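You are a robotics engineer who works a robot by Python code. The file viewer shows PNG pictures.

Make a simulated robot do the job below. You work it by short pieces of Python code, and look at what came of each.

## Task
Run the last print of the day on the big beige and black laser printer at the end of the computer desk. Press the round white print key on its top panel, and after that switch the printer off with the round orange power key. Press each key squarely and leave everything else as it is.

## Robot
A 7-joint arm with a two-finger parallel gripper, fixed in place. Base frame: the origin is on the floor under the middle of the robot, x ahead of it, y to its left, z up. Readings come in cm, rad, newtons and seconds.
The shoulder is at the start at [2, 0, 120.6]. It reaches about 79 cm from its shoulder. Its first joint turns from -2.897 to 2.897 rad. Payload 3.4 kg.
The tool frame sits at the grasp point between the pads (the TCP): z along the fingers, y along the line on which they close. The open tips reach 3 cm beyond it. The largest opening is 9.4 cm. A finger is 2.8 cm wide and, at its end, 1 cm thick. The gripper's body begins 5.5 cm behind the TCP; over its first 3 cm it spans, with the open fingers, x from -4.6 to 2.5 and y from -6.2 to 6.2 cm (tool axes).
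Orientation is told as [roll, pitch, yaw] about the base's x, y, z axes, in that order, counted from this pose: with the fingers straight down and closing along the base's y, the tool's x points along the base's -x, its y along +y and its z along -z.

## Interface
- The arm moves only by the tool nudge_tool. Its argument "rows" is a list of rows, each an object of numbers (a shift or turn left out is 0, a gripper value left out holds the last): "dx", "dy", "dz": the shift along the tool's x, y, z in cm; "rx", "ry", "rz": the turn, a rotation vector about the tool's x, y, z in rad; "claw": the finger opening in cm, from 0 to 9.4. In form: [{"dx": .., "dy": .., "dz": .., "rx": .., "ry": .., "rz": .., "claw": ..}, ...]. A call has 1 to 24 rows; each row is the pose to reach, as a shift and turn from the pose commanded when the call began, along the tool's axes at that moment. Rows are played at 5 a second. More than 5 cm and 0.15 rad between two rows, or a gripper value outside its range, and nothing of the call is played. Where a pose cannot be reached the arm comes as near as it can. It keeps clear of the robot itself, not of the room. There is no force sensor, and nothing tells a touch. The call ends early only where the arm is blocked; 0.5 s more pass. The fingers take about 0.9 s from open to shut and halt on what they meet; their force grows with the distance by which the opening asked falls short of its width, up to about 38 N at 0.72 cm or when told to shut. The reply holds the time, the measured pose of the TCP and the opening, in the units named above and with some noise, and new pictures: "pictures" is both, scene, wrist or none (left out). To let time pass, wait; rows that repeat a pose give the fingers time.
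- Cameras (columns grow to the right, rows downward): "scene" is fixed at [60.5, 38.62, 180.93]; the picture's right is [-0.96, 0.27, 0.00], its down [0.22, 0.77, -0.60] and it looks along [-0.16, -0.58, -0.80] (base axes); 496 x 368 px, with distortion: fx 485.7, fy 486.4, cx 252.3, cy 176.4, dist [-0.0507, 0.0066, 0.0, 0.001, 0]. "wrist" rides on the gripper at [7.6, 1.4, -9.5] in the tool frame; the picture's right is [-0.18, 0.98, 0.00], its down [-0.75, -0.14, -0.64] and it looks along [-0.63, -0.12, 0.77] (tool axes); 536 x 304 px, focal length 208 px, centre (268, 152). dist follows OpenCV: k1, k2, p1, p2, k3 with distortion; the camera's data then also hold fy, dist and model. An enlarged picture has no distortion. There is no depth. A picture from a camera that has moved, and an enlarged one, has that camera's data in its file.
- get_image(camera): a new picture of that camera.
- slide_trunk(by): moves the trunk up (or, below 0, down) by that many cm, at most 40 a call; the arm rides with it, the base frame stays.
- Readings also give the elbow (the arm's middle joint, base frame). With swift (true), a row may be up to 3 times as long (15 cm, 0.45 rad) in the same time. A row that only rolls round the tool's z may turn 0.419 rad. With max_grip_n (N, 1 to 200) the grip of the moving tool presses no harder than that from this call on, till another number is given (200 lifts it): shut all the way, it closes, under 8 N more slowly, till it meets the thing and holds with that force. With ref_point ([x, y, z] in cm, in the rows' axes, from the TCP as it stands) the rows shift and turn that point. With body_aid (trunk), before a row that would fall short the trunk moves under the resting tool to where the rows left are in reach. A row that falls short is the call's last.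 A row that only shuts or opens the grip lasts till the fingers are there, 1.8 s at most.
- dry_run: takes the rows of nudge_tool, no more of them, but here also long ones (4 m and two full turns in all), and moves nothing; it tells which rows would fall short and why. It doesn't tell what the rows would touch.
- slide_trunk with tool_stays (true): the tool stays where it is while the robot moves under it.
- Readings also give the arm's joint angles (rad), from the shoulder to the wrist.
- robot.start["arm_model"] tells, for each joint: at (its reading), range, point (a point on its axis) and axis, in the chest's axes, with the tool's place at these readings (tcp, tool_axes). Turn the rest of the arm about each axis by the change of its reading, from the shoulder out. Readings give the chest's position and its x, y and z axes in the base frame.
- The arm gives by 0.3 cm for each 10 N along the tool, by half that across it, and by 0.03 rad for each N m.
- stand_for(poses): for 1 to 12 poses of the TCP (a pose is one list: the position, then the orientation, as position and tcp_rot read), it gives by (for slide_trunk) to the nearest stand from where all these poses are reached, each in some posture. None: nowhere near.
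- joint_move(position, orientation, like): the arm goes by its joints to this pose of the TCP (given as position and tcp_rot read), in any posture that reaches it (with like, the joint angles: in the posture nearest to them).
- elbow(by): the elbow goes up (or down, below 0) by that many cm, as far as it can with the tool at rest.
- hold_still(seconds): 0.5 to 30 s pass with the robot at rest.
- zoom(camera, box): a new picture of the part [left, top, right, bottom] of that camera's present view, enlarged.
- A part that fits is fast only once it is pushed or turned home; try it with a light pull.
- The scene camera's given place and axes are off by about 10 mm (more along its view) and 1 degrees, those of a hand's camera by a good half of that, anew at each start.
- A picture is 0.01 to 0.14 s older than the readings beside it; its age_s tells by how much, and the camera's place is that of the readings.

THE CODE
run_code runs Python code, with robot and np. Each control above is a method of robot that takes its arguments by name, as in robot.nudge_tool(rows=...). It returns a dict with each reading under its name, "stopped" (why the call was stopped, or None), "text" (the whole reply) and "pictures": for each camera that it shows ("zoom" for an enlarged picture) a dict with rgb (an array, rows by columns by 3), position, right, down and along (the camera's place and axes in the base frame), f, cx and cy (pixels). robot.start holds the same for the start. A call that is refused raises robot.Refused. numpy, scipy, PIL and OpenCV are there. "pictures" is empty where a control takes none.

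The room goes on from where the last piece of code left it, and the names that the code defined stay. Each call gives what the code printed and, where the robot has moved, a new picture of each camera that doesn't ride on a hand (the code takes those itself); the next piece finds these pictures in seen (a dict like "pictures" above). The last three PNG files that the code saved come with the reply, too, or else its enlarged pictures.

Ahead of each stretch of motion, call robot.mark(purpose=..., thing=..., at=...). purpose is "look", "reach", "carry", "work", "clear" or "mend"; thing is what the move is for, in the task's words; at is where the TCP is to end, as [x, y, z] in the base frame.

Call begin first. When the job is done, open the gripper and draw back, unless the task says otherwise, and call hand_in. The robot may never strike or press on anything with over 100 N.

Request:
begin()

```text
The code runs in /workdir/runs/start0.
time: 0.0
position: [34.24, 6.55, 137.74]
tcp_rot: [-0.001, -0.001, 0.0]
width: 9.39
joint angles: [-0.309, 0.126, -0.105, 1.337, 0.105, 1.681, 0.101]
elbow: [9.36, 2.14, 151.93]
trunk travel left (down, up): [-32.5, 6.1]
chest position: [0.12, 0.08, 120.61]
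chest axes: [[1.0, -0.0002, -0.001], [0.0002, 1.0, -0.0009], [0.001, 0.0009, 1.0]]
at 0 s; pictures: scene
```

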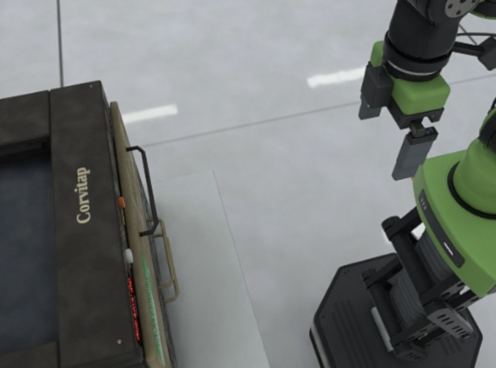

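```python
from PIL import Image
print(robot.start.keys())
print(robot.start['text'] if 'text' in robot.start else '')
print(robot.start['arm_model'])
w=robot.get_image(camera='wrist')
p=w['pictures']['wrist']
print({k:v for k,v in p.items() if k!='rgb'})
Image.fromarray(p['rgb']).resize((1072,608),Image.LANCZOS).save('w0.png')
s=robot.get_image(camera='scene')['pictures']['scene']
print({k:v for k,v in s.items() if k!='rgb'})
Image.fromarray(s['rgb']).resize((992,736),Image.LANCZOS).save('s0.png')
z=robot.zoom(camera='scene',box=[60,170,220,330])
zp=z['pictures']['zoom']
print({k:v for k,v in zp.items() if k!='rgb'}, zp['rgb'].shape)
Image.fromarray(zp['rgb']).save('z0.png')
```

```text
dict_keys(['stopped', 'text', 'time', 'position', 'tcp_rot', 'width', 'joint angles', 'elbow', 'trunk travel left (down, up)', 'chest position', 'chest axes', 'pictures', 'arm_model'])
time: 0.0
position: [34.24, 6.55, 137.74]
tcp_rot: [-0.001, -0.001, 0.0]
width: 9.39
joint angles: [-0.309, 0.126, -0.105, 1.337, 0.105, 1.681, 0.101]
elbow: [9.36, 2.14, 151.93]
trunk travel left (down, up): [-32.5, 6.1]
chest position: [0.12, 0.08, 120.61]
chest axes: [[1.0, -0.0002, -0.001], [0.0002, 1.0, -0.0009], [0.001, 0.0009, 1.0]]
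{'at': [-0.30823, 0.12514, -0.10489, 1.33675, 0.10402, 1.6811, 0.10105], 'range': [[-2.86234, 2.86234], [-1.46608, 2.05949], [-2.56563, 2.56563], [0.03491, 2.56563], [-1.46608, 1.46608], [-2.00713, 2.00713], [-3.00197, 3.00197]], 'point': [[1.89, -0.1, -15.35], [1.88, -0.11, 0.08], [3.02, 0.25, 9.66], [9.02, 1.77, 31.6], [26.67, 5.49, 37.07], [33.77, 6.21, 37.87], [33.78, 6.2, 30.87]], 'axis': [[0.001, 0.0009, -1.0], [-0.3034, 0.9529, 0.0006], [0.118, 0.037, 0.9923], [-0.2027, 0.9792, -0.0124], [0.1107, 0.0103, -0.9938], [-0.1005, 0.9949, -0.0009], [0.0012, -0.0007, -1.0]], 'slides': [False, False, False, False, False, False, False], 'tcp': [33.79, 6.19, 17.37], 'tool_axes': [[-1.0, 0.0003, -0.0012], [0.0003, 1.0, -0.0007], [0.0012, -0.0007, -1.0]]}
{'position': array([ 26.51,   7.9 , 147.16]), 'right': array([ 0.1859,  0.9826, -0.0028]), 'down': array([ 0.754 , -0.1409,  0.6415]), 'along': array([ 0.63  , -0.1213, -0.767 ]), 'f': 208.1, 'cx': 268.0, 'cy': 152.0, 'age_s': 0.029}
{'position': array([ 60.5 ,  38.62, 180.93]), 'right': array([-0.9629,  0.27  ,  0.    ]), 'down': array([ 0.2152,  0.7672, -0.6042]), 'along': array([-0.1632, -0.5817, -0.7968]), 'f': 485.7, 'cx': 252.3, 'cy': 176.4, 'fy': 486.4, 'dist': array([-0.0507,  0.0066,  0.    ,  0.001 ,  0.    ]), 'model': 'radial', 'age_s': 0.039}
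{'position': array([ 60.5 ,  38.62, 180.93]), 'right': array([-0.9629,  0.27  ,  0.    ]), 'down': array([ 0.2152,  0.7672, -0.6042]), 'along': array([-0.1632, -0.5817, -0.7968]), 'f': 1105.9, 'cx': 506.9, 'cy': 14.7, 'age_s': 0.039} (369, 496, 3)
at 0 s; pictures: w0.png, s0.png, z0.png
```

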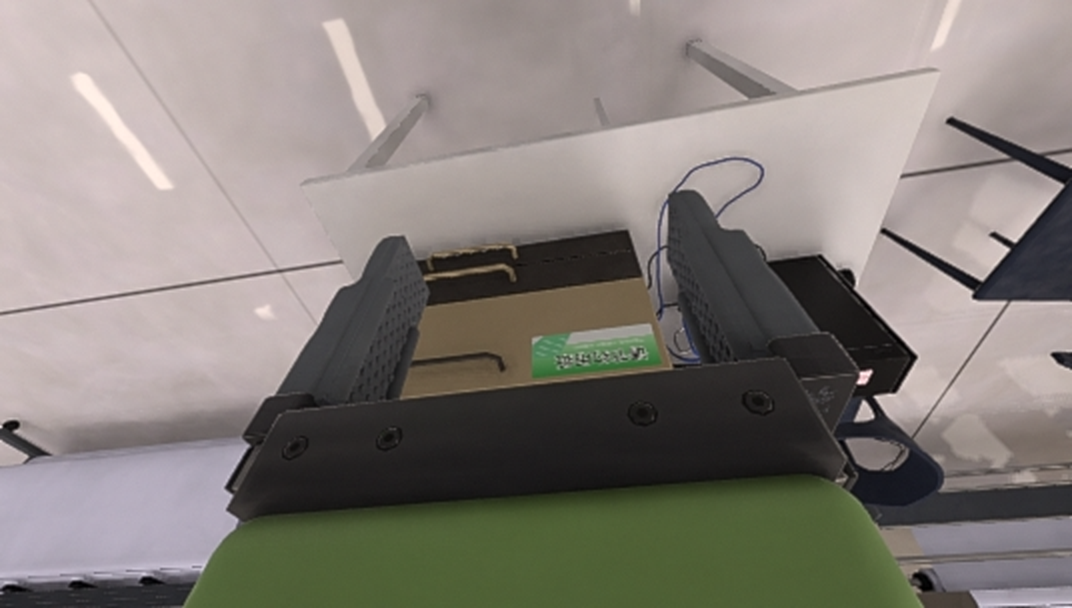

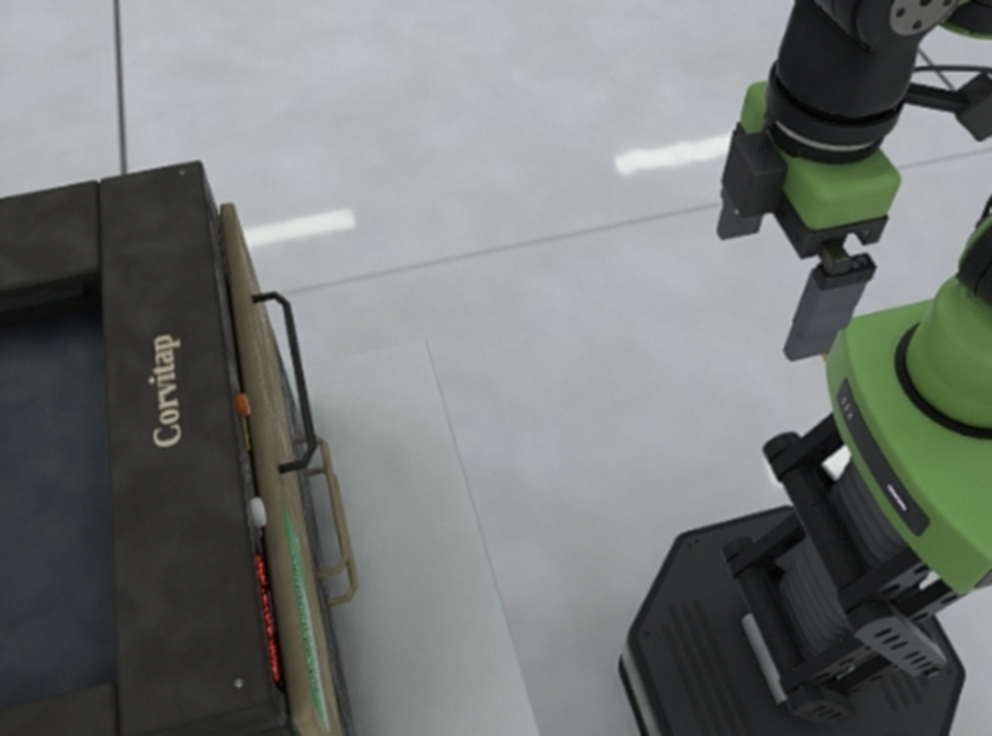

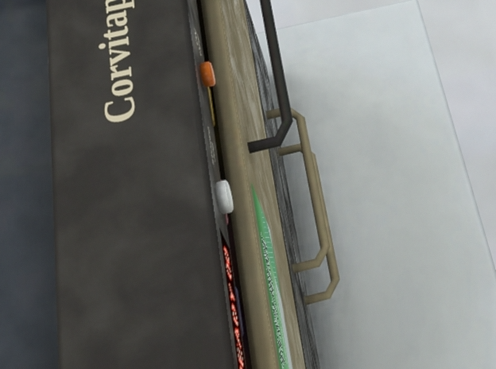

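```python
def zoom(cam,box,name,scale=2):
    zp=robot.zoom(camera=cam,box=box)['pictures']['zoom']
    im=Image.fromarray(zp['rgb']); im.resize((im.width*scale,im.height*scale),Image.LANCZOS).save(name)
    print(name,{k:v for k,v in zp.items() if k!='rgb'}, zp['rgb'].shape)
    return zp
z1=zoom('scene',[80,185,180,275],'z1.png')
z2=zoom('scene',[90,260,200,368],'z2.png')
z3=zoom('wrist',[190,100,370,210],'z3.png')
```

```text
z1.png {'position': array([ 60.5 ,  38.62, 180.93]), 'right': array([-0.9629,  0.27  ,  0.    ]), 'down': array([ 0.2152,  0.7672, -0.6042]), 'along': array([-0.1632, -0.5817, -0.7968]), 'f': 1974.6, 'cx': 748.6, 'cy': -35.2, 'age_s': 0.039} (369, 496, 3)
z2.png {'position': array([ 60.5 ,  38.62, 180.93]), 'right': array([-0.9629,  0.27  ,  0.    ]), 'down': array([ 0.2152,  0.7672, -0.6042]), 'along': array([-0.1632, -0.5817, -0.7968]), 'f': 1622.1, 'cx': 610.4, 'cy': -279.4, 'age_s': 0.039} (369, 496, 3)
z3.png {'position': array([ 26.51,   7.9 , 147.16]), 'right': array([ 0.1859,  0.9826, -0.0028]), 'down': array([ 0.754 , -0.1409,  0.6415]), 'along': array([ 0.63  , -0.1213, -0.767 ]), 'f': 575.2, 'cx': 234.8, 'cy': 143.7, 'age_s': 0.029} (304, 536, 3)
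at 0 s; pictures: z1.png, z2.png, z3.png
```

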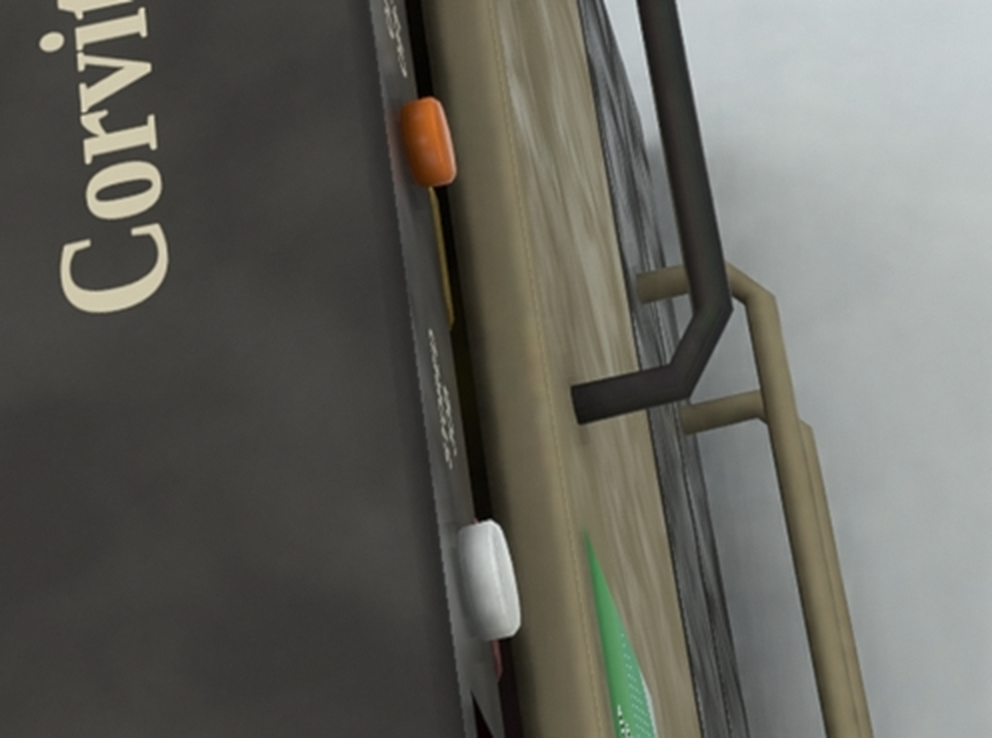

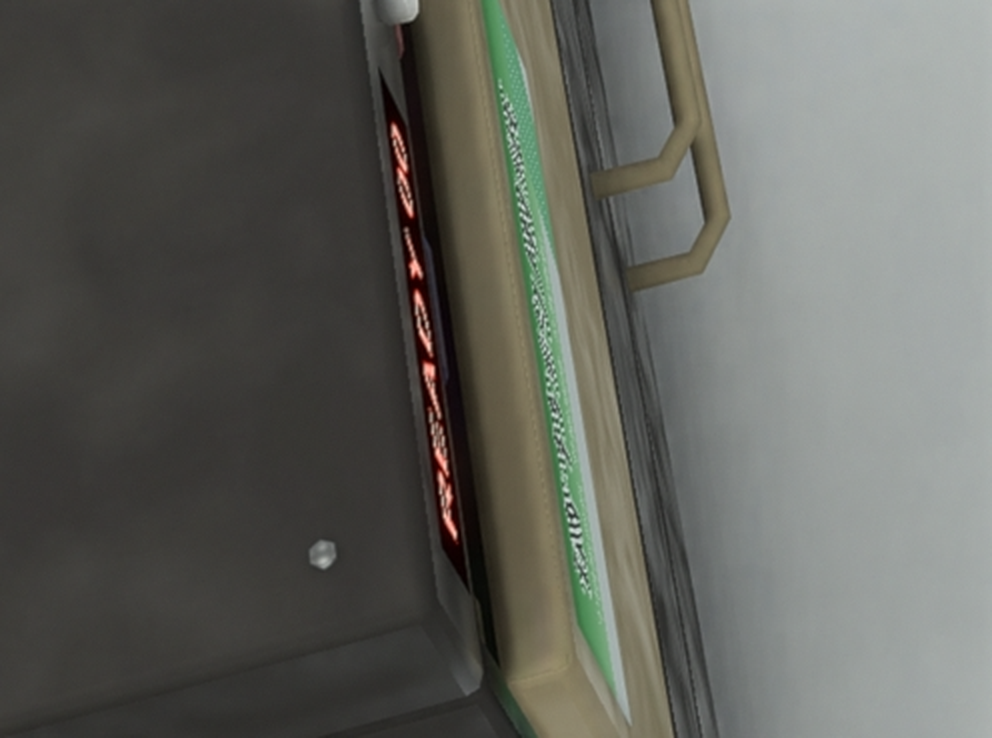

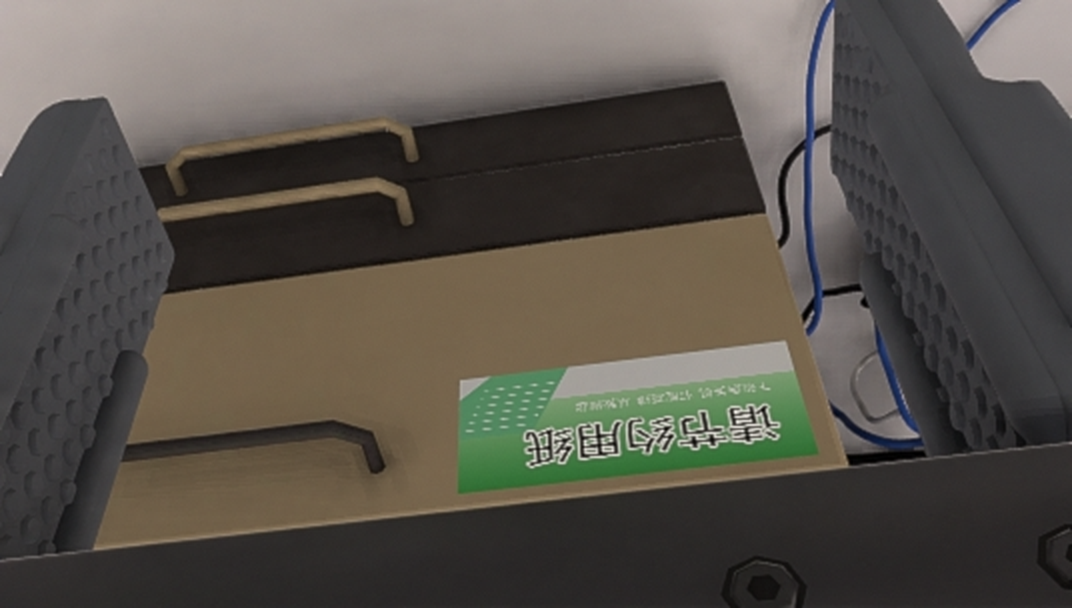

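```python
def ray(p,u,v):
    d=p['along']+p['right']*(u-p['cx'])/p['f']+p['down']*(v-p['cy'])/p.get('fy',p['f'])
    return np.array(p['position'],float),d/np.linalg.norm(d)
def tri(*rs):
    A=np.zeros((3,3));b=np.zeros(3)
    for o,d in rs:
        M=np.eye(3)-np.outer(d,d);A+=M;b+=M@o
    x=np.linalg.solve(A,b)
    return x.round(2),[round(float(np.linalg.norm(np.cross(x-o,d))),2) for o,d in rs]
def r2(p,u,v,s=2): return ray(p,(u+.5)/s-.5,(v+.5)/s-.5)
print('dark handle +y base',tri(r2(z1,577,403),r2(z3,377,468)))
print('beige handle up +y',tri(r2(z2,594,184),r2(z3,407,222)))
print('beige handle low +y',tri(r2(z2,632,279),r2(z3,413,159)))
print('beige handle low -y',tri(r2(z1,686,420),r2(z3,181,193)))
print('sticker top -y',tri(r2(z1,585,530),r2(z3,458,493)))
print('sticker bottom +y',tri(r2(z2,630,722),r2(z3,786,341)))
print('sticker top +y',tri(r2(z2,577,640),r2(z3,818,455)))
for n,uv in dict(white=(500,578),orange=(440,140)).items():
    o,d=r2(z1,*uv)
    for zz in (105,110,115,120,125):
        print(n,(o+d*(zz-o[2])/d[2]).round(2))
```

```text
dark handle +y base (array([ 67.29,  -5.1 , 110.71]), [0.82, 0.82])
beige handle up +y (array([67.1 , -4.45, 91.36]), [0.81, 0.81])
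beige handle low +y (array([66.96, -4.3 , 84.69]), [0.79, 0.79])
beige handle low -y (array([ 67.03, -20.4 ,  84.33]), [0.92, 0.92])
sticker top -y (array([ 67.33,  -1.04, 112.76]), [0.72, 0.72])
sticker bottom +y (array([ 67.23,  15.38, 105.69]), [0.66, 0.66])
sticker top +y (array([ 67.48,  15.5 , 112.73]), [0.44, 0.44])
white [ 70.28  -5.79 105.  ]
white [ 69.63  -2.87 110.  ]
white [6.899e+01 6.000e-02 1.150e+02]
white [ 68.35   2.98 120.  ]
white [ 67.7    5.91 125.  ]
orange [ 70.22 -17.55 105.  ]
orange [ 69.58 -13.85 110.  ]
orange [ 68.94 -10.16 115.  ]
orange [ 68.3   -6.46 120.  ]
orange [ 67.66  -2.76 125.  ]
at 0 s; pictures: none, as the robot has not moved
```

```python
from scipy.spatial.transform import Rotation as Rot, Slerp
R0=np.diag([-1.,1,-1])
def Rof(rpy): return Rot.from_euler('xyz',rpy).as_matrix()@R0
cmd={'p':np.array(robot.start['position'],float),'R':Rof(robot.start['tcp_rot'])}
RH=Rof([0,-np.pi/2,0]); print(RH.round(2))
def mkrows(poses,claws=None):
    rows=[]
    for i,(p,R) in enumerate(poses):
        d=cmd['R'].T@(np.array(p)-cmd['p']); r=Rot.from_matrix(cmd['R'].T@R).as_rotvec()
        row=dict(dx=d[0],dy=d[1],dz=d[2],rx=r[0],ry=r[1],rz=r[2])
        if claws is not None: row['claw']=claws[i]
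        rows.append({k:float(v) for k,v in row.items()})
    return rows
def ease(n):
    t=np.arange(1,n+1)/n
    return 0.5-0.5*np.cos(np.pi*t)
def line(p1,R1,n):
    sl=Slerp([0,1],Rot.from_matrix([cmd['R'],R1]))
    return [(cmd['p']+(np.array(p1)-cmd['p'])*s, sl(min(s,1)).as_matrix()) for s in ease(n)]
def play(poses,claws=None,**kw):
    r=robot.nudge_tool(rows=mkrows(poses,claws),**kw)
    cmd['p']=np.array(poses[-1][0],float);cmd['R']=poses[-1][1]
    print(r['text']); return r
P=line([55,1.5,117.5],RH,18)
print(robot.dry_run(rows=mkrows(P))['text'])
print(robot.dry_run(rows=mkrows(P+[([66.5,1.5,117.5],RH),([61,1.5,117.5],RH),([61,-8.3,117.5],RH),([66.5,-8.3,117.5],RH),([53,-8.3,117.5],RH)]))['text'])
```

```text
[[-0.  0.  1.]
 [ 0.  1.  0.]
 [-1.  0. -0.]]
every row is in reach
would fall short: row 19 (row 19: the arm can't take that pose from this posture; short by 11.2 cm and 0.0 rad; another posture of the arm reaches the last pose; with body_aid the robot looks for a place from which the rows are in reach)
at 0 s; pictures: scene
```

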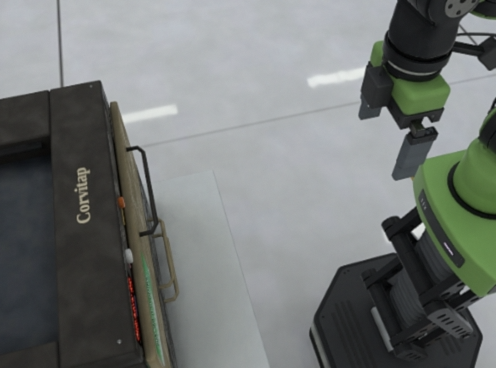

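```python
am=robot.start['arm_model']
q0=np.array(am['at']);PT=np.array(am['point']);AX=np.array(am['axis']);AX/=np.linalg.norm(AX,axis=1)[:,None]
RNG=np.array(am['range'])
ch=np.array(robot.start['chest position']);CA=np.array(robot.start['chest axes']).T
def fk(q,dz=0,allp=False):
    R=np.eye(3);t=np.zeros(3);pts=[]
    for i in range(7):
        pts.append(CA@(R@PT[i]+t)+ch+[0,0,dz])
        Ri=Rot.from_rotvec(AX[i]*(q[i]-q0[i])).as_matrix()
        t=t+R@(PT[i]-Ri@PT[i]);R=R@Ri
    p=CA@(R@np.array(am['tcp'])+t)+ch+[0,0,dz]
    RR=CA@R@np.array(am['tool_axes']).T
    return (p,RR,pts) if allp else (p,RR)
from scipy.optimize import least_squares
def ik(p,R,qs,dz=0,w=0.05):
    def f(q):
        pp,RR=fk(q,dz)
        return np.r_[pp-p,30*Rot.from_matrix(RR@R.T).as_rotvec(),w*(q-qs)]
    s=least_squares(f,np.clip(qs,RNG[:,0]+1e-4,RNG[:,1]-1e-4),bounds=(RNG[:,0],RNG[:,1]))
    return s.x,np.linalg.norm(s.fun[:6])
print(fk(q0))
q=q0.copy()
for p,R in P+[(np.array([x,1.5,117.5]),RH) for x in (57,60,63,66.5)]:
    q,e=ik(p,R,q);print(np.round(p,1),q.round(2),round(e,2),fk(q,0,True)[2][3].round(1))
for xs in ([57],[57,59,61,63,65,66.5]):
    print(robot.dry_run(rows=mkrows(P+[([x,1.5,117.5],RH) for x in xs]))['text'])
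print(robot.stand_for(poses=[[55,1.5,117.5,0,-np.pi/2,0],[66.5,1.5,117.5,0,-np.pi/2,0],[66.5,-8.3,117.5,0,-np.pi/2,0]])['text'])
```

```text
(array([ 33.928608,   6.278875, 137.940639]), array([[-1.00000114e+00,  4.99300000e-04,  1.99860000e-04],
       [ 4.98920000e-04,  9.99999310e-01, -1.60024000e-03],
       [-2.00270000e-04, -1.60030000e-03, -1.00000057e+00]]))
[ 34.4   6.5 137.6] [-0.31  0.13 -0.1   1.34  0.11  1.66  0.1 ] 0.0 [  9.3   2.  152.2]
[ 34.9   6.4 137.1] [-0.32  0.12 -0.12  1.38  0.1   1.6   0.11] 0.0 [  8.9   1.9 152.3]
[ 35.6   6.2 136.4] [-0.36  0.1  -0.15  1.44  0.11  1.5   0.09] 0.0 [  8.3   1.8 152.4]
[ 36.7   6.  135.4] [-0.37  0.07 -0.16  1.52  0.14  1.37  0.07] 0.0 [  7.6   1.5 152.5]
[ 37.9   5.6 134.1] [-0.37  0.05 -0.16  1.61  0.14  1.2   0.07] 0.0 [  6.8   1.2 152.7]
[ 39.4   5.3 132.7] [-0.37  0.02 -0.16  1.73  0.14  1.    0.07] 0.0 [  6.1   1.  152.8]
[ 41.1   4.9 131.1] [-0.37  0.01 -0.17  1.85  0.14  0.77  0.08] 0.0 [  5.7   0.8 152.8]
[ 42.8   4.5 129.4] [-0.36  0.01 -0.17  1.97  0.13  0.51  0.09] 0.0 [  5.8   0.8 152.8]
[ 44.6   4.  127.6] [-0.35  0.04 -0.18  2.08  0.12  0.24  0.1 ] 0.0 [  6.7   1.  152.7]
[ 46.4   3.6 125.9] [-0.33  0.1  -0.19  2.18  0.1  -0.06  0.11] 0.0 [  8.5   1.5 152.4]
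[ 48.2   3.2 124.2] [-0.31  0.19 -0.2   2.25  0.09 -0.35  0.12] 0.0 [ 11.1   2.2 151.7]
[ 49.8   2.8 122.6] [-0.3   0.3  -0.21  2.3   0.08 -0.62  0.14] 0.0 [ 14.4   3.  150.4]
[ 51.3   2.4 121.1] [-0.28  0.42 -0.21  2.31  0.09 -0.86  0.18] 0.0 [ 17.8   3.8 148.7]
[ 52.6   2.1 119.9] [-0.29  0.54 -0.23  2.3   0.14 -1.05  0.25] 0.0 [ 20.8   4.7 146.6]
[ 53.6   1.8 118.9] [-0.34  0.65 -0.26  2.27  0.29 -1.19  0.45] 0.0 [ 23.2   6.4 144.3]
[ 54.4   1.7 118.1] [-0.39  0.8  -0.23  2.23  0.82 -1.27  0.98] 0.0 [ 25.8   8.9 140.8]
[ 54.8   1.5 117.7] [-0.42  0.97 -0.24  2.2   1.4  -1.28  1.59] 0.0 [ 28.3  11.  136. ]
[ 55.    1.5 117.5] [-0.51  1.06 -0.38  2.19  1.47 -1.27  1.81] 0.0 [ 28.5  13.3 133.6]
[ 57.    1.5 117.5] [-0.64  1.04 -0.65  2.11  0.78 -1.24  1.32] 0.0 [ 26.6  15.7 134.7]
[ 60.    1.5 117.5] [-0.68  1.09 -0.82  1.98  0.42 -1.16  1.11] 0.0 [ 26.6  16.6 133.5]
[ 63.    1.5 117.5] [-0.66  1.14 -0.89  1.85  0.27 -1.07  1.03] 0.0 [ 27.4  16.3 132.2]
[ 66.5   1.5 117.5] [-0.61  1.19 -0.92  1.67  0.19 -0.96  0.99] 0.0 [ 28.7  15.3 130.8]
would fall short: row 19 (row 19: the arm can't take that pose from this posture; short by 1.6 cm and 0.0 rad; another posture of the arm reaches the last pose; with body_aid the robot looks for a place from which the rows are in reach)
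would fall short: row 19 (row 19: the arm can't take that pose from this posture; short by 1.6 cm and 0.0 rad; another posture of the arm reaches the last pose; with body_aid the robot looks for a place from which the rows are in reach)
by: 0.0
at 0 s; pictures: scene
```

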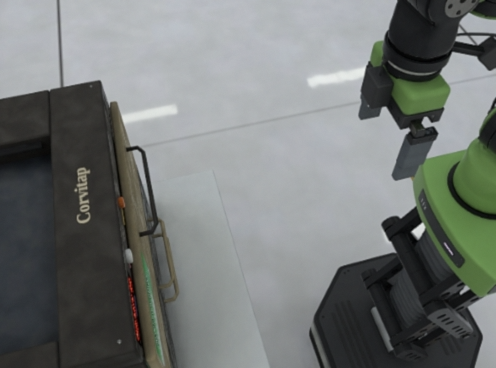

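```python
for dz in (-12,-20):
    print('dz',dz)
    PP=line([55,1.5,117.5-dz],RH,16)
    ex=[(np.array([x,y,117.5-dz]),RH) for x,y in ((59,1.5),(63,1.5),(66.5,1.5),(62,1.5),(62,-3.5),(62,-8.3),(66.5,-8.3),(54,-8.3))]
    q=q0.copy()
    for p,R in PP+ex:
        q,e=ik(p,R,q);print(np.round(p,1),q.round(2),round(e,2),fk(q,0,True)[2][3].round(1))
    print(robot.dry_run(rows=mkrows(PP+ex))['text'])
```

```text
dz -12
[ 34.4   6.5 137.7] [-0.31  0.13 -0.1   1.34  0.11  1.66  0.1 ] 0.0 [  9.3   2.  152.2]
[ 35.    6.4 137.4] [-0.33  0.12 -0.13  1.37  0.09  1.6   0.11] 0.0 [  8.9   1.9 152.3]
[ 36.    6.1 137. ] [-0.4   0.1  -0.2   1.42  0.11  1.5   0.09] 0.0 [  8.2   1.8 152.4]
[ 37.3   5.8 136.5] [-0.43  0.07 -0.22  1.49  0.16  1.36  0.05] 0.0 [  7.4   1.6 152.6]
[ 38.9   5.4 135.9] [-0.43  0.04 -0.22  1.57  0.18  1.18  0.04] 0.0 [  6.4   1.2 152.7]
[ 40.6   5.  135.2] [-0.43  0.01 -0.22  1.68  0.17  0.97  0.04] 0.0 [  5.6   0.8 152.9]
[ 42.6   4.5 134.4] [-0.42 -0.01 -0.22  1.79  0.16  0.73  0.05] 0.0 [  5.    0.5 152.9]
[ 44.6   4.  133.6] [-0.42 -0.01 -0.23  1.91  0.15  0.47  0.06] 0.0 [  4.9   0.4 152.9]
[ 46.6   3.5 132.8] [-0.4   0.01 -0.24  2.01  0.13  0.19  0.07] 0.0 [  5.6   0.6 152.9]
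[ 48.6   3.1 132. ] [-0.38  0.06 -0.26  2.09  0.1  -0.08  0.08] 0.0 [  7.1   1.1 152.6]
[ 50.4   2.6 131.3] [-0.36  0.13 -0.27  2.15  0.08 -0.34  0.09] 0.0 [  9.2   1.7 152.2]
[ 52.    2.2 130.7] [-0.34  0.21 -0.28  2.18  0.05 -0.57  0.1 ] 0.0 [ 11.7   2.3 151.5]
[ 53.3   1.9 130.2] [-0.32  0.29 -0.29  2.18  0.04 -0.75  0.11] 0.0 [ 14.    2.9 150.6]
[ 54.2   1.7 129.8] [-0.3   0.35 -0.29  2.18  0.04 -0.88  0.13] 0.0 [ 15.9   3.3 149.8]
[ 54.8   1.5 129.6] [-0.3   0.39 -0.29  2.17  0.04 -0.96  0.15] 0.0 [ 17.    3.5 149.1]
[ 55.    1.5 129.5] [-0.3   0.41 -0.29  2.17  0.05 -0.99  0.15] 0.0 [ 17.4   3.6 148.9]
[ 59.    1.5 129.5] [-0.27  0.5  -0.29  2.    0.02 -0.9   0.15] 0.0 [ 19.9   3.9 147.4]
[ 63.    1.5 129.5] [-0.25  0.59 -0.29  1.81  0.01 -0.81  0.16] 0.0 [ 22.3   4.1 145.6]
[ 66.5   1.5 129.5] [-0.22  0.68 -0.29  1.63 -0.   -0.72  0.18] 0.0 [ 24.4   4.1 143.7]
[ 62.    1.5 129.5] [-0.25  0.57 -0.29  1.86  0.01 -0.84  0.16] 0.0 [ 21.7   4.  146.1]
[ 62.   -3.5 129.5] [-0.13  0.58 -0.36  1.85 -0.27 -0.84 -0.  ] 0.0 [ 22.2   1.3 145.9]
[ 62.   -8.3 129.5] [-0.    0.61 -0.42  1.8  -0.51 -0.82 -0.13] 0.0 [ 23.   -1.4 145.3]
[ 66.5  -8.3 129.5] [ 0.    0.71 -0.38  1.58 -0.39 -0.72 -0.01] 0.0 [ 25.4  -1.4 143. ]
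[ 54.   -8.3 129.5] [ 0.13  0.46 -0.37  2.15 -0.82 -0.92 -0.53] 0.0 [ 18.8  -3.5 148.2]
every row is in reach
dz -20
[ 34.4   6.5 137.7] [-0.31  0.13 -0.1   1.34  0.1   1.66  0.1 ] 0.0 [  9.3   2.  152.2]
[ 35.    6.4 137.7] [-0.34  0.12 -0.14  1.35  0.09  1.61  0.11] 0.0 [  9.    1.9 152.2]
[ 36.    6.1 137.7] [-0.41  0.1  -0.22  1.39  0.09  1.53  0.1 ] 0.0 [  8.3   1.9 152.4]
[ 37.3   5.8 137.7] [-0.47  0.08 -0.27  1.43  0.17  1.41  0.04] 0.0 [  7.6   1.8 152.5]
[ 38.9   5.4 137.7] [-0.49  0.05 -0.27  1.5   0.2   1.25  0.02] 0.0 [  6.7   1.4 152.7]
[ 40.6   5.  137.7] [-0.49  0.01 -0.27  1.58  0.2   1.07  0.01] 0.0 [  5.7   0.9 152.8]
[ 42.6   4.5 137.6] [-0.49 -0.01 -0.28  1.67  0.2   0.85  0.02] 0.0 [  5.    0.5 152.9]
[ 44.6   4.  137.6] [-0.48 -0.03 -0.28  1.76  0.18  0.62  0.03] 0.0 [  4.6   0.2 153. ]
[ 46.6   3.5 137.6] [-0.47 -0.03 -0.3   1.85  0.16  0.37  0.04] 0.0 [  4.6   0.2 153. ]
[ 48.6   3.1 137.6] [-0.45 -0.   -0.31  1.93  0.13  0.13  0.05] 0.0 [  5.3   0.4 152.9]
[ 50.4   2.6 137.6] [-0.43  0.04 -0.33  1.99  0.09 -0.1   0.06] 0.0 [  6.6   0.9 152.7]
[ 52.    2.2 137.5] [-0.41  0.09 -0.34  2.02  0.06 -0.31  0.07] 0.0 [  8.2   1.4 152.4]
[ 53.3   1.9 137.5] [-0.39  0.15 -0.35  2.04  0.04 -0.47  0.07] 0.0 [  9.8   1.9 152. ]
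[ 54.2   1.7 137.5] [-0.37  0.2  -0.36  2.04  0.02 -0.59  0.08] 0.0 [ 11.2   2.3 151.6]
[ 54.8   1.5 137.5] [-0.36  0.23 -0.36  2.04  0.01 -0.67  0.09] 0.0 [ 12.2   2.5 151.3]
[ 55.    1.5 137.5] [-0.36  0.24 -0.36  2.04  0.01 -0.69  0.09] 0.0 [ 12.5   2.6 151.2]
[ 59.    1.5 137.5] [-0.33  0.35 -0.37  1.87 -0.02 -0.63  0.11] 0.0 [ 15.7   3.3 149.8]
[ 63.    1.5 137.5] [-0.29  0.46 -0.36  1.69 -0.04 -0.56  0.14] 0.0 [ 18.9   3.8 148. ]
[ 66.5   1.5 137.5] [-0.26  0.57 -0.36  1.51 -0.05 -0.48  0.16] 0.0 [ 21.7   3.9 146.1]
[ 62.    1.5 137.5] [-0.3   0.43 -0.36  1.74 -0.04 -0.58  0.13] 0.0 [ 18.1   3.6 148.5]
[ 62.   -3.5 137.5] [-0.17  0.44 -0.41  1.73 -0.24 -0.59  0.04] 0.0 [ 18.7   1.4 148.4]
[ 62.   -8.3 137.5] [-0.04  0.47 -0.45  1.68 -0.43 -0.58 -0.03] 0.0 [ 19.5  -0.8 147.9]
[ 66.5  -8.3 137.5] [-0.02  0.6  -0.42  1.45 -0.37 -0.49  0.07] 0.0 [ 22.8  -1.  145.5]
[ 54.   -8.3 137.5] [-0.    0.26 -0.45  2.03 -0.56 -0.67 -0.24] 0.0 [ 13.4  -1.5 151. ]
every row is in reach
at 0 s; pictures: scene
```

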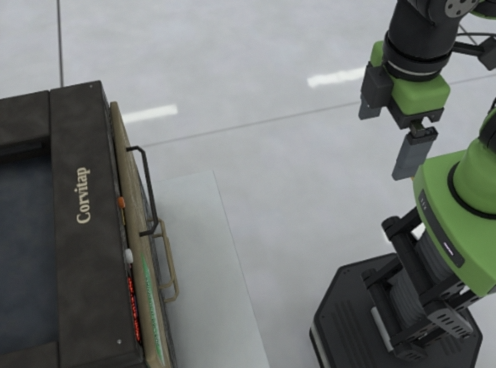

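```python
robot.mark(purpose='reach',thing='round white print key',at=[55,1.5,117.5])
r=robot.slide_trunk(by=-20); print(r['text'])
cmd['p']=np.array(r['position'],float); cmd['R']=Rof(r['tcp_rot'])
P=line([55,1.5,117.5],RH,17)
d=robot.dry_run(rows=mkrows(P)); print(d['text'])
if 'every row' in d['text']:
    r=play(P,claws=list(np.clip(9.4*(1-np.arange(1,18)/12),0,9.4)))
    w1=robot.get_image(camera='wrist')['pictures']['wrist']
    Image.fromarray(w1['rgb']).resize((1072,608),Image.LANCZOS).save('w1.png')
    print({k:v for k,v in w1.items() if k!='rgb'})
```

```text
time: 3.0
position: [33.97, 6.39, 117.78]
tcp_rot: [-0.003, 0.001, 0.0]
width: 9.39
joint angles: [-0.307, 0.124, -0.105, 1.344, 0.101, 1.676, 0.105]
elbow: [9.29, 1.95, 132.33]
trunk travel left (down, up): [-12.5, 26.1]
chest position: [0.14, 0.08, 100.67]
chest axes: [[1.0, 0.0, -0.0009], [0.0, 1.0, -0.0009], [0.0009, 0.0009, 1.0]]
every row is in reach
time: 6.8
position: [55.01, 1.59, 117.56]
tcp_rot: [2.423, -1.564, -2.425]
width: 0.0
joint angles: [-0.538, 0.257, -0.593, 2.04, -0.047, -0.693, 0.117]
elbow: [12.3, 4.0, 131.01]
joints allow a turn about the tool's z of: [2.793, -3.142]
trunk travel left (down, up): [-12.5, 26.1]
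chest position: [0.1, 0.1, 100.56]
chest axes: [[1.0, 0.0, -0.0012], [0.0, 1.0, -0.0008], [0.0012, 0.0008, 1.0]]
{'position': array([ 45.41,   3.12, 109.85]), 'right': array([0.0014, 0.9827, 0.1854]), 'down': array([-0.645 , -0.1408,  0.7511]), 'along': array([ 0.7642, -0.1206,  0.6336]), 'f': 208.1, 'cx': 268.0, 'cy': 152.0, 'age_s': 0.03}
at 7 s; pictures: scene, w1.png
```

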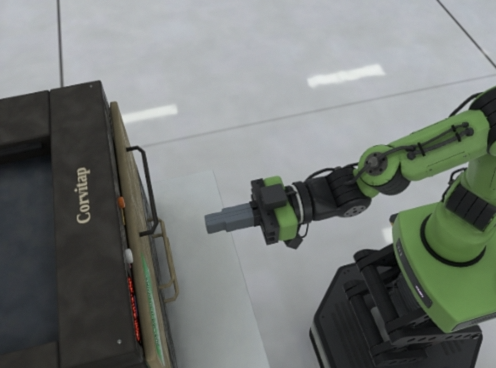

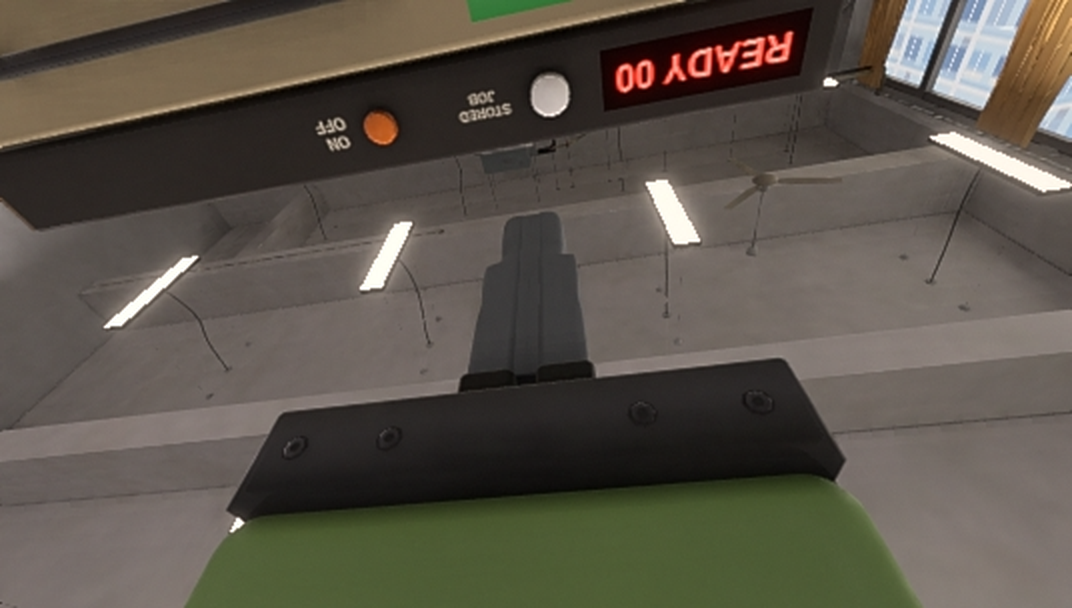

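```python
za=zoom('wrist',[150,15,310,135],'za.png')
zb=zoom('scene',[105,180,265,280],'zb.png')
zc=zoom('wrist',[220,0,430,90],'zc.png')
```

```text
za.png {'position': array([ 45.41,   3.12, 109.85]), 'right': array([0.0014, 0.9827, 0.1854]), 'down': array([-0.645 , -0.1408,  0.7511]), 'along': array([ 0.7642, -0.1206,  0.6336]), 'f': 527.2, 'cx': 364.3, 'cy': 347.1, 'age_s': 0.03} (304, 536, 3)
zb.png {'position': array([ 60.5 ,  38.62, 180.93]), 'right': array([-0.9629,  0.27  ,  0.    ]), 'down': array([ 0.2152,  0.7672, -0.6042]), 'along': array([-0.1632, -0.5817, -0.7968]), 'f': 1494.4, 'cx': 456.8, 'cy': 18.5, 'age_s': 0.04} (369, 496, 3)
zc.png {'position': array([ 45.41,   3.12, 109.85]), 'right': array([0.0014, 0.9827, 0.1854]), 'down': array([-0.645 , -0.1408,  0.7511]), 'along': array([ 0.7642, -0.1206,  0.6336]), 'f': 531.2, 'cx': 122.5, 'cy': 388.0, 'age_s': 0.03} (304, 536, 3)
at 7 s; pictures: za.png, zb.png, zc.png
```

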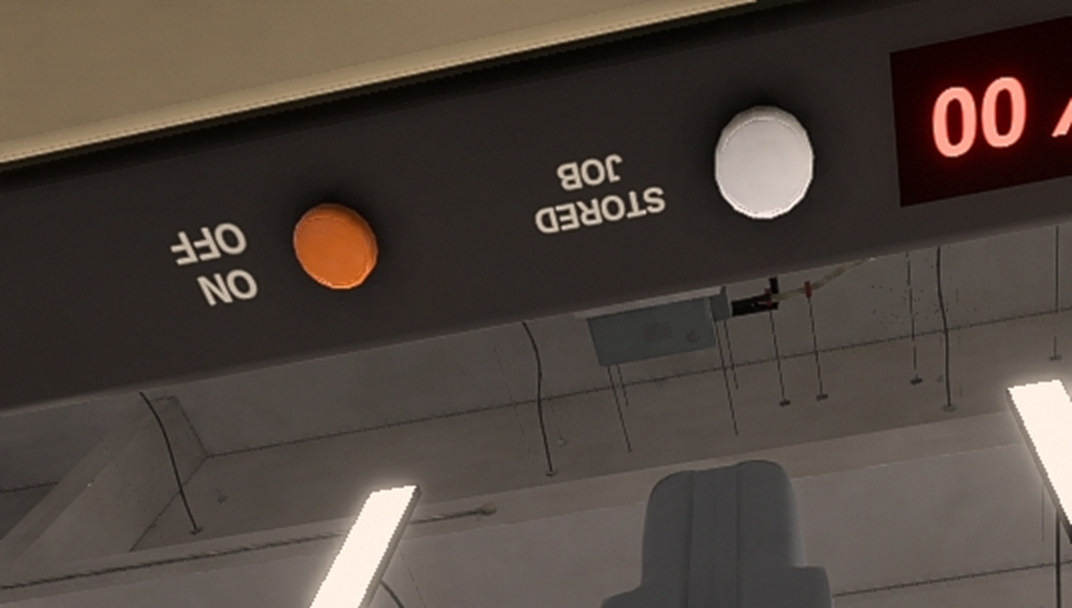

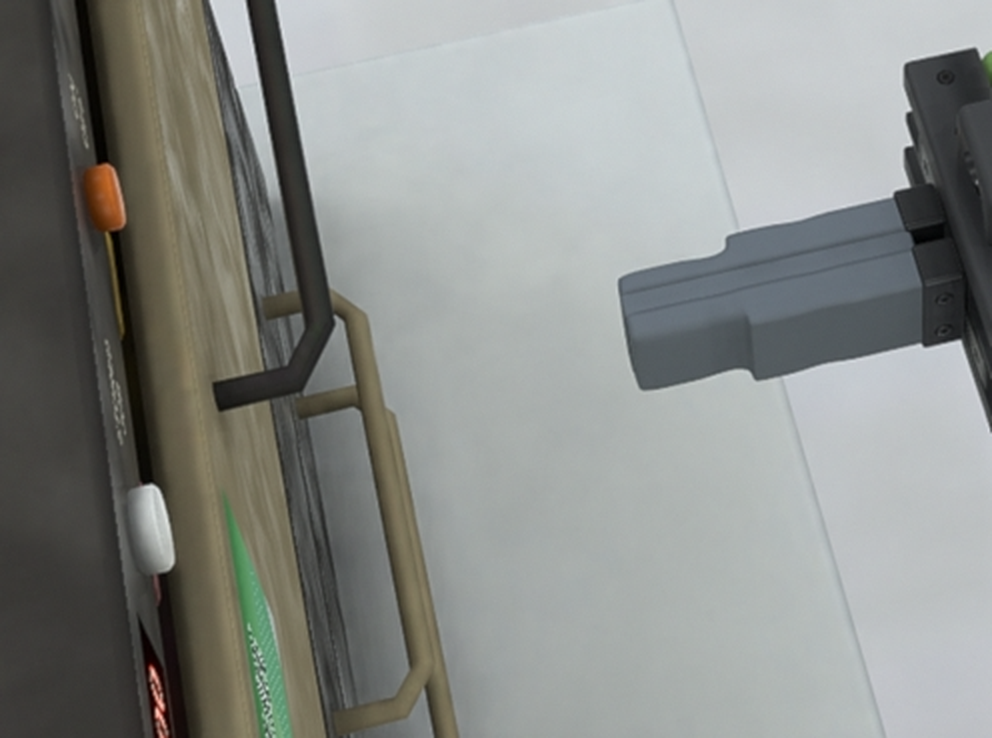

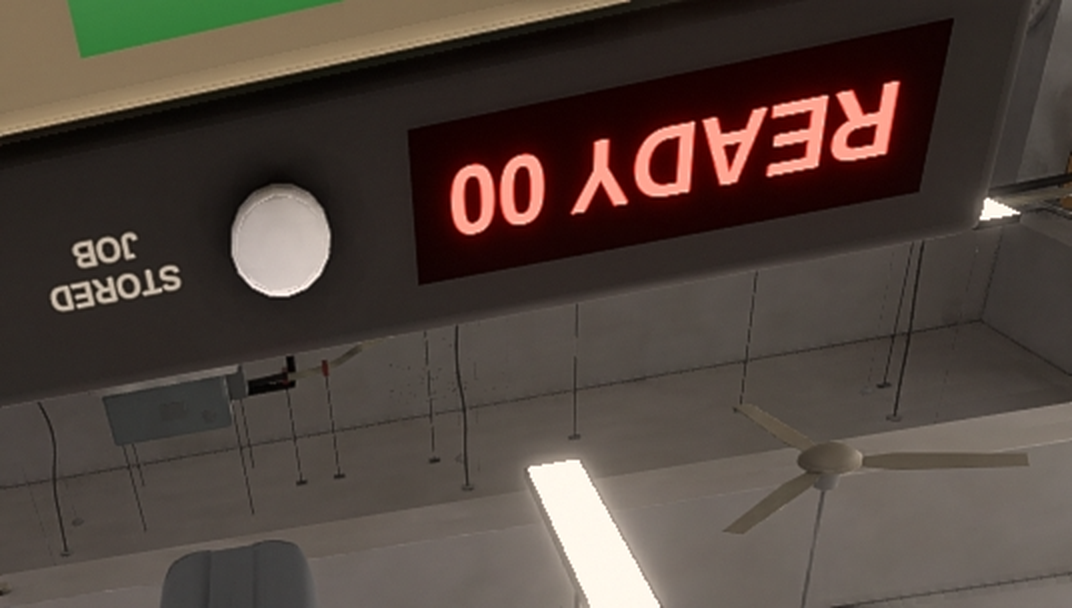

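```python
print('white',tri(r2(z1,507,578),r2(za,764,167)))
print('orange',tri(r2(z1,447,141),r2(za,338,250)))
def proj(p,X,s=2):
    d=np.array(X)-p['position']
    return np.array([(p['cx']+p['f']*(d@p['right'])/(d@p['along'])+.5)*s-.5,(p['cy']+p['f']*(d@p['down'])/(d@p['along'])+.5)*s-.5])
tp=np.array(r['position']);tR=Rof(r['tcp_rot'])
print('tip low in za',proj(za,tp+tR@[1.4,0,3]),'tip top in zb',proj(zb,tp+tR@[-1.4,0,3]), proj(zb,tp+tR@[1.4,1,3]))
# bundle adjustment
def projc(p,X,e,wrist):
    C=np.array([p['right'],p['down'],p['along']]) # rows
    pos=p['position']+C.T@e[:3]
    d=Rot.from_rotvec(e[3:]).as_matrix()@C@(np.array(X)-pos)
    return np.array([(p['cx']+p['f']*d[0]/d[2]+.5)*2-.5,(p['cy']+p['f']*d[1]/d[2]+.5)*2-.5])
obs=[('dh',z1,0,577,403,4),('dh',z3,1,377,468,3),('bu',z2,0,594,184,4),('bu',z3,1,407,222,3),('bl',z2,0,632,279,4),('bl',z3,1,413,159,3),
('bl2',z1,0,686,420,4),('bl2',z3,1,181,193,3),('st',z1,0,585,530,8),('st',z3,1,458,493,3),('st',zc,1,81,57,3),('sb',z2,0,630,722,6),('sb',z3,1,786,341,3),
('W',z1,0,507,578,4),('W',za,1,764,167,3),('O',z1,0,447,141,4),('O',za,1,338,250,3),
('d1',zc,1,418,284,3),('d1',z2,0,381,68,6),('d2',zc,1,919,190,3),('d2',z2,0,443,545,8)]
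fixed=[(tp+tR@[1.3,0,2.9],za,1,718,467,6),(tp+tR@[-1.3,0,3],zb,0,623,302,4)]
def BA(obs,fixed):
    names=sorted({o[0] for o in obs})
    X0=np.array([tri(*[r2(o[1],o[3],o[4]) for o in obs if o[0]==n])[0] for n in names])
    def f(v):
        E=v[:12].reshape(2,6);X=v[12:].reshape(-1,3);res=[E[0]/[.7,.7,1.2,.012,.012,.012],E[1]/[.4,.4,.6,.007,.007,.007]]
        for n,p,w,u,vv,s in obs: res.append((projc(p,X[names.index(n)],E[w],w)-[u,vv])/s)
        for x,p,w,u,vv,s in fixed: res.append((projc(p,x,E[w],w)-[u,vv])/s)
        return np.concatenate(res)
    s=least_squares(f,np.r_[np.zeros(12),X0.ravel()])
    sd=np.sqrt(np.diag(np.linalg.inv(s.jac.T@s.jac)))
    E=s.x[:12].reshape(2,6);X=dict(zip(names,s.x[12:].reshape(-1,3)))
    print(E.round(3),'cost',round(s.cost,1))
    for n,d in zip(names,sd[12:].reshape(-1,3)): print(n,X[n].round(2),d.round(2))
    print(s.fun[12:].reshape(-1,2).round(1).tolist())
    return E,X
E,X=BA(obs,fixed)
```

```text
white (array([ 68.8 ,   1.87, 116.05]), [1.01, 1.01])
orange (array([ 69.1 ,  -7.77, 116.27]), [1.24, 1.24])
tip low in za [705.23529191 453.32507536] tip top in zb [595.74224046 392.73284251] [613.43503852 485.92827664]
[[-0.084  1.073 -0.692  0.013  0.007  0.003]
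 [-0.207  0.029 -0.555  0.003 -0.008  0.002]] cost 6.2
O [ 69.85  -7.13 115.61] [0.19 0.18 0.15]
W [ 69.84   2.73 115.6 ] [0.2  0.11 0.15]
bl [68.89 -3.92 81.34] [0.4  0.38 0.83]
bl2 [ 69.01 -20.71  80.84] [0.41 0.54 0.9 ]
bu [68.94 -4.07 88.46] [0.34 0.33 0.67]
d1 [ 70.45   5.64 117.12] [0.23 0.12 0.15]
d2 [ 70.4   16.32 117.14] [0.27 0.24 0.17]
dh [ 68.86  -4.68 109.01] [0.21 0.22 0.34]
sb [ 68.76  16.57 104.  ] [0.33 0.22 0.46]
st [ 68.74  -0.42 111.48] [0.22 0.12 0.17]
[[-0.1, -0.2], [0.4, -0.3], [0.0, 0.1], [-0.1, 0.1], [0.0, 0.0], [-0.0, 0.0], [-0.1, -0.1], [0.2, -0.2], [0.2, -1.2], [0.8, 0.3], [0.0, -0.2], [0.4, 0.4], [-0.4, 0.4], [-0.0, -0.3], [0.2, -0.2], [-0.1, 0.5], [-0.3, 0.3], [0.2, -0.1], [-0.1, -0.4], [-0.2, 0.0], [0.4, 0.5], [-0.5, 0.1], [-0.2, 0.9]]
at 7 s; pictures: none, as the robot has not moved
```

```python
robot.mark(purpose='reach',thing='round white print key',at=[64.8,2.7,115.6])
r=play(line([64.8,2.7,115.6],RH,8))
zd=zoom('wrist',[150,30,340,150],'zd.png')
ze=zoom('scene',[100,185,200,285],'ze.png')
tp2=np.array(r['position']);tR2=Rof(r['tcp_rot'])
print(projc(zd,X['W'],E[1],1),projc(zd,X['O'],E[1],1),projc(ze,tp2+tR2@[-1.3,0,3],E[0],0))
```

```text
time: 9.4
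position: [64.84, 2.6, 115.73]
tcp_rot: [2.203, -1.566, -2.206]
width: 0.0
joint angles: [-0.426, 0.562, -0.553, 1.639, -0.061, -0.579, 0.257]
elbow: [20.59, 6.75, 126.43]
joints allow a turn about the tool's z of: [2.967, -4.712]
trunk travel left (down, up): [-12.5, 26.1]
chest position: [0.14, 0.11, 100.56]
chest axes: [[1.0, 0.0, -0.0016], [0.0, 1.0, -0.0009], [0.0016, 0.0009, 1.0]]
zd.png {'position': array([ 55.18,   4.11, 108.13]), 'right': array([0.0031, 0.9823, 0.187 ]), 'down': array([-0.6441, -0.1411,  0.7518]), 'along': array([ 0.765 , -0.1227,  0.6323]), 'f': 527.2, 'cx': 326.3, 'cy': 309.1, 'age_s': 0.036} (304, 536, 3)
ze.png {'position': array([ 60.5 ,  38.62, 180.93]), 'right': array([-0.9629,  0.27  ,  0.    ]), 'down': array([ 0.2152,  0.7672, -0.6042]), 'along': array([-0.1632, -0.5817, -0.7968]), 'f': 1778.8, 'cx': 625.0, 'cy': -31.7, 'age_s': 0.046} (369, 496, 3)
[664.07894862 384.37382997] [ 89.07296999 480.17192499] [442.29957375 456.56355031]
at 9 s; pictures: scene, zd.png, ze.png
```

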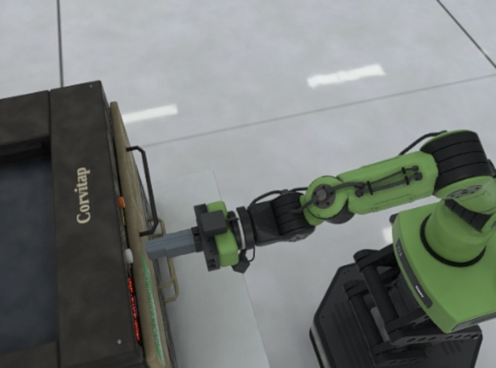

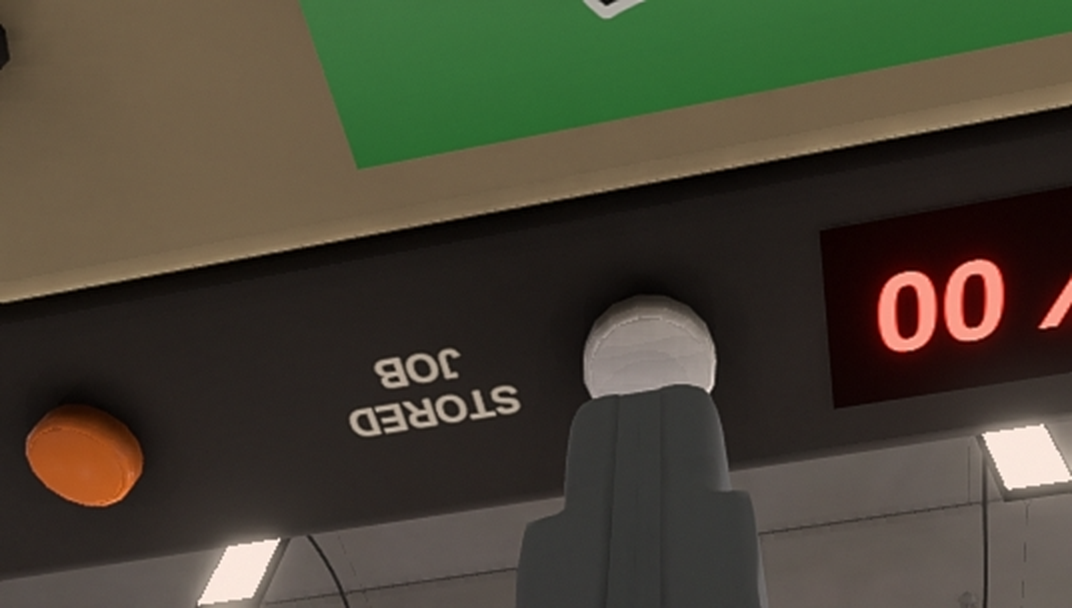

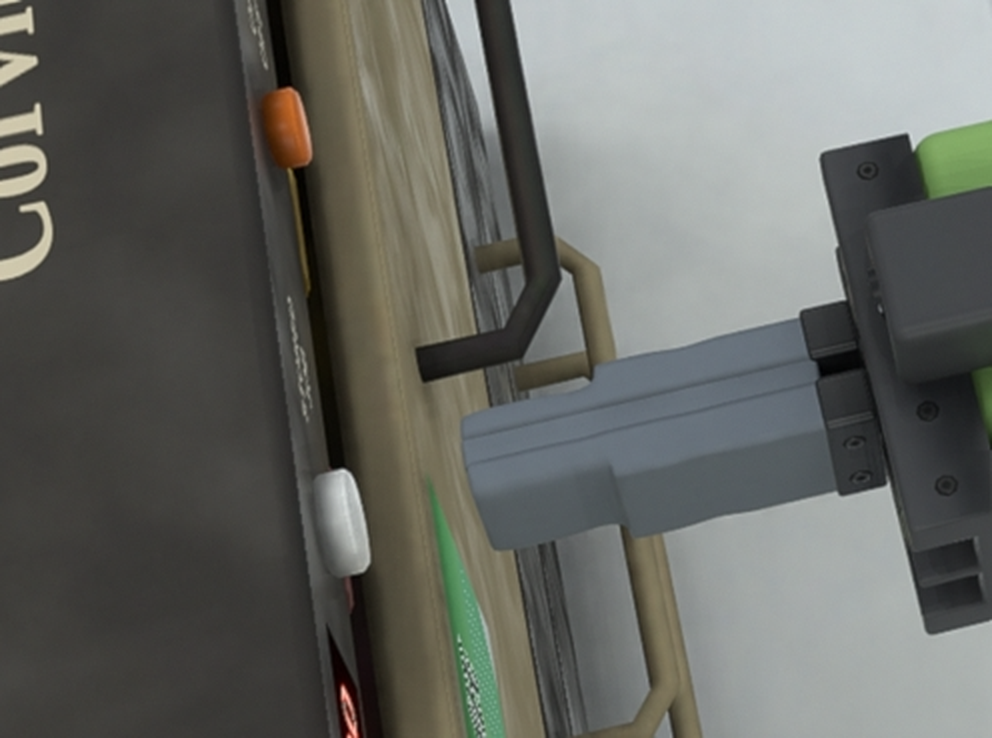

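```python
obs2=obs+[('W',zd,1,651,372,5),('O',zd,1,88,462,4),('st',zd,1,358,168,3),('d1',zd,1,834,408,3),('d1',za,1,901,206,3),('d0',zd,1,820,231,3),('d0',za,1,890,52,3),('d0',zc,1,408,129,3),
 ('W',ze,0,357,520,4),('O',ze,0,302,127,4)]
fixed2=[(tp+tR@[1.3,0,2.9],za,1,718,467,8),(tp+tR@[-1.3,0,3],zb,0,623,302,6),(tp2+tR2@[-1.3,0,3],ze,0,465,452,6),(tp2+tR2@[1.3,0,2.9],zd,1,640,391,8)]
E,X=BA(obs2,fixed2)
for i in range(4):
    rr=robot.get_image(camera='wrist'); print(rr.get('position'),rr.get('tcp_rot'),rr['pictures']['wrist']['position'])
```

```text
[[ 2.630e-01  1.464e+00 -2.242e+00  6.000e-03  1.100e-02 -1.000e-03]
 [ 6.000e-03  5.700e-02 -9.480e-01  2.000e-03  2.000e-03  1.700e-02]] cost 15.1
O [ 70.26  -7.58 115.55] [0.11 0.11 0.1 ]
W [ 70.25   2.57 115.49] [0.11 0.08 0.11]
bl [69.42 -4.73 80.15] [0.36 0.31 0.7 ]
bl2 [ 69.51 -21.8   80.08] [0.37 0.45 0.79]
bu [69.44 -4.77 87.56] [0.3  0.28 0.57]
d0 [ 70.8    5.53 113.85] [0.35 0.08 0.14]
d1 [ 70.87   5.55 117.01] [0.15 0.08 0.12]
d2 [ 70.84  16.46 116.93] [0.2  0.14 0.14]
dh [ 69.26  -5.07 108.78] [0.15 0.19 0.3 ]
sb [ 69.23  16.5  103.11] [0.26 0.17 0.36]
st [ 69.07  -0.67 111.27] [0.15 0.09 0.1 ]
[[-0.0, -0.1], [0.1, -0.1], [-0.0, -0.0], [0.1, -0.1], [-0.1, -0.1], [0.2, -0.2], [-0.2, -0.3], [0.5, -0.5], [0.6, -1.1], [0.7, 0.6], [-0.3, -0.1], [0.4, 0.4], [-0.5, 0.4], [-0.1, -0.2], [-0.2, -0.2], [-0.3, 0.1], [-0.1, -0.2], [-0.4, -0.1], [-0.1, -0.5], [-0.2, 0.0], [0.3, 0.5], [0.4, 0.0], [-0.0, 0.4], [0.2, -0.2], [1.0, 0.0], [-0.7, -0.1], [1.0, -0.0], [-0.6, 0.0], [-0.8, 0.0], [0.1, -0.0], [0.2, 0.1], [-0.6, 0.7], [0.8, 1.0], [-0.9, 0.8], [-0.1, -0.3]]
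None None [ 55.18   4.11 108.13]
None None [ 55.18   4.11 108.13]
None None [ 55.18   4.11 108.13]
None None [ 55.18   4.11 108.13]
at 9 s; pictures: none, as the robot has not moved
```

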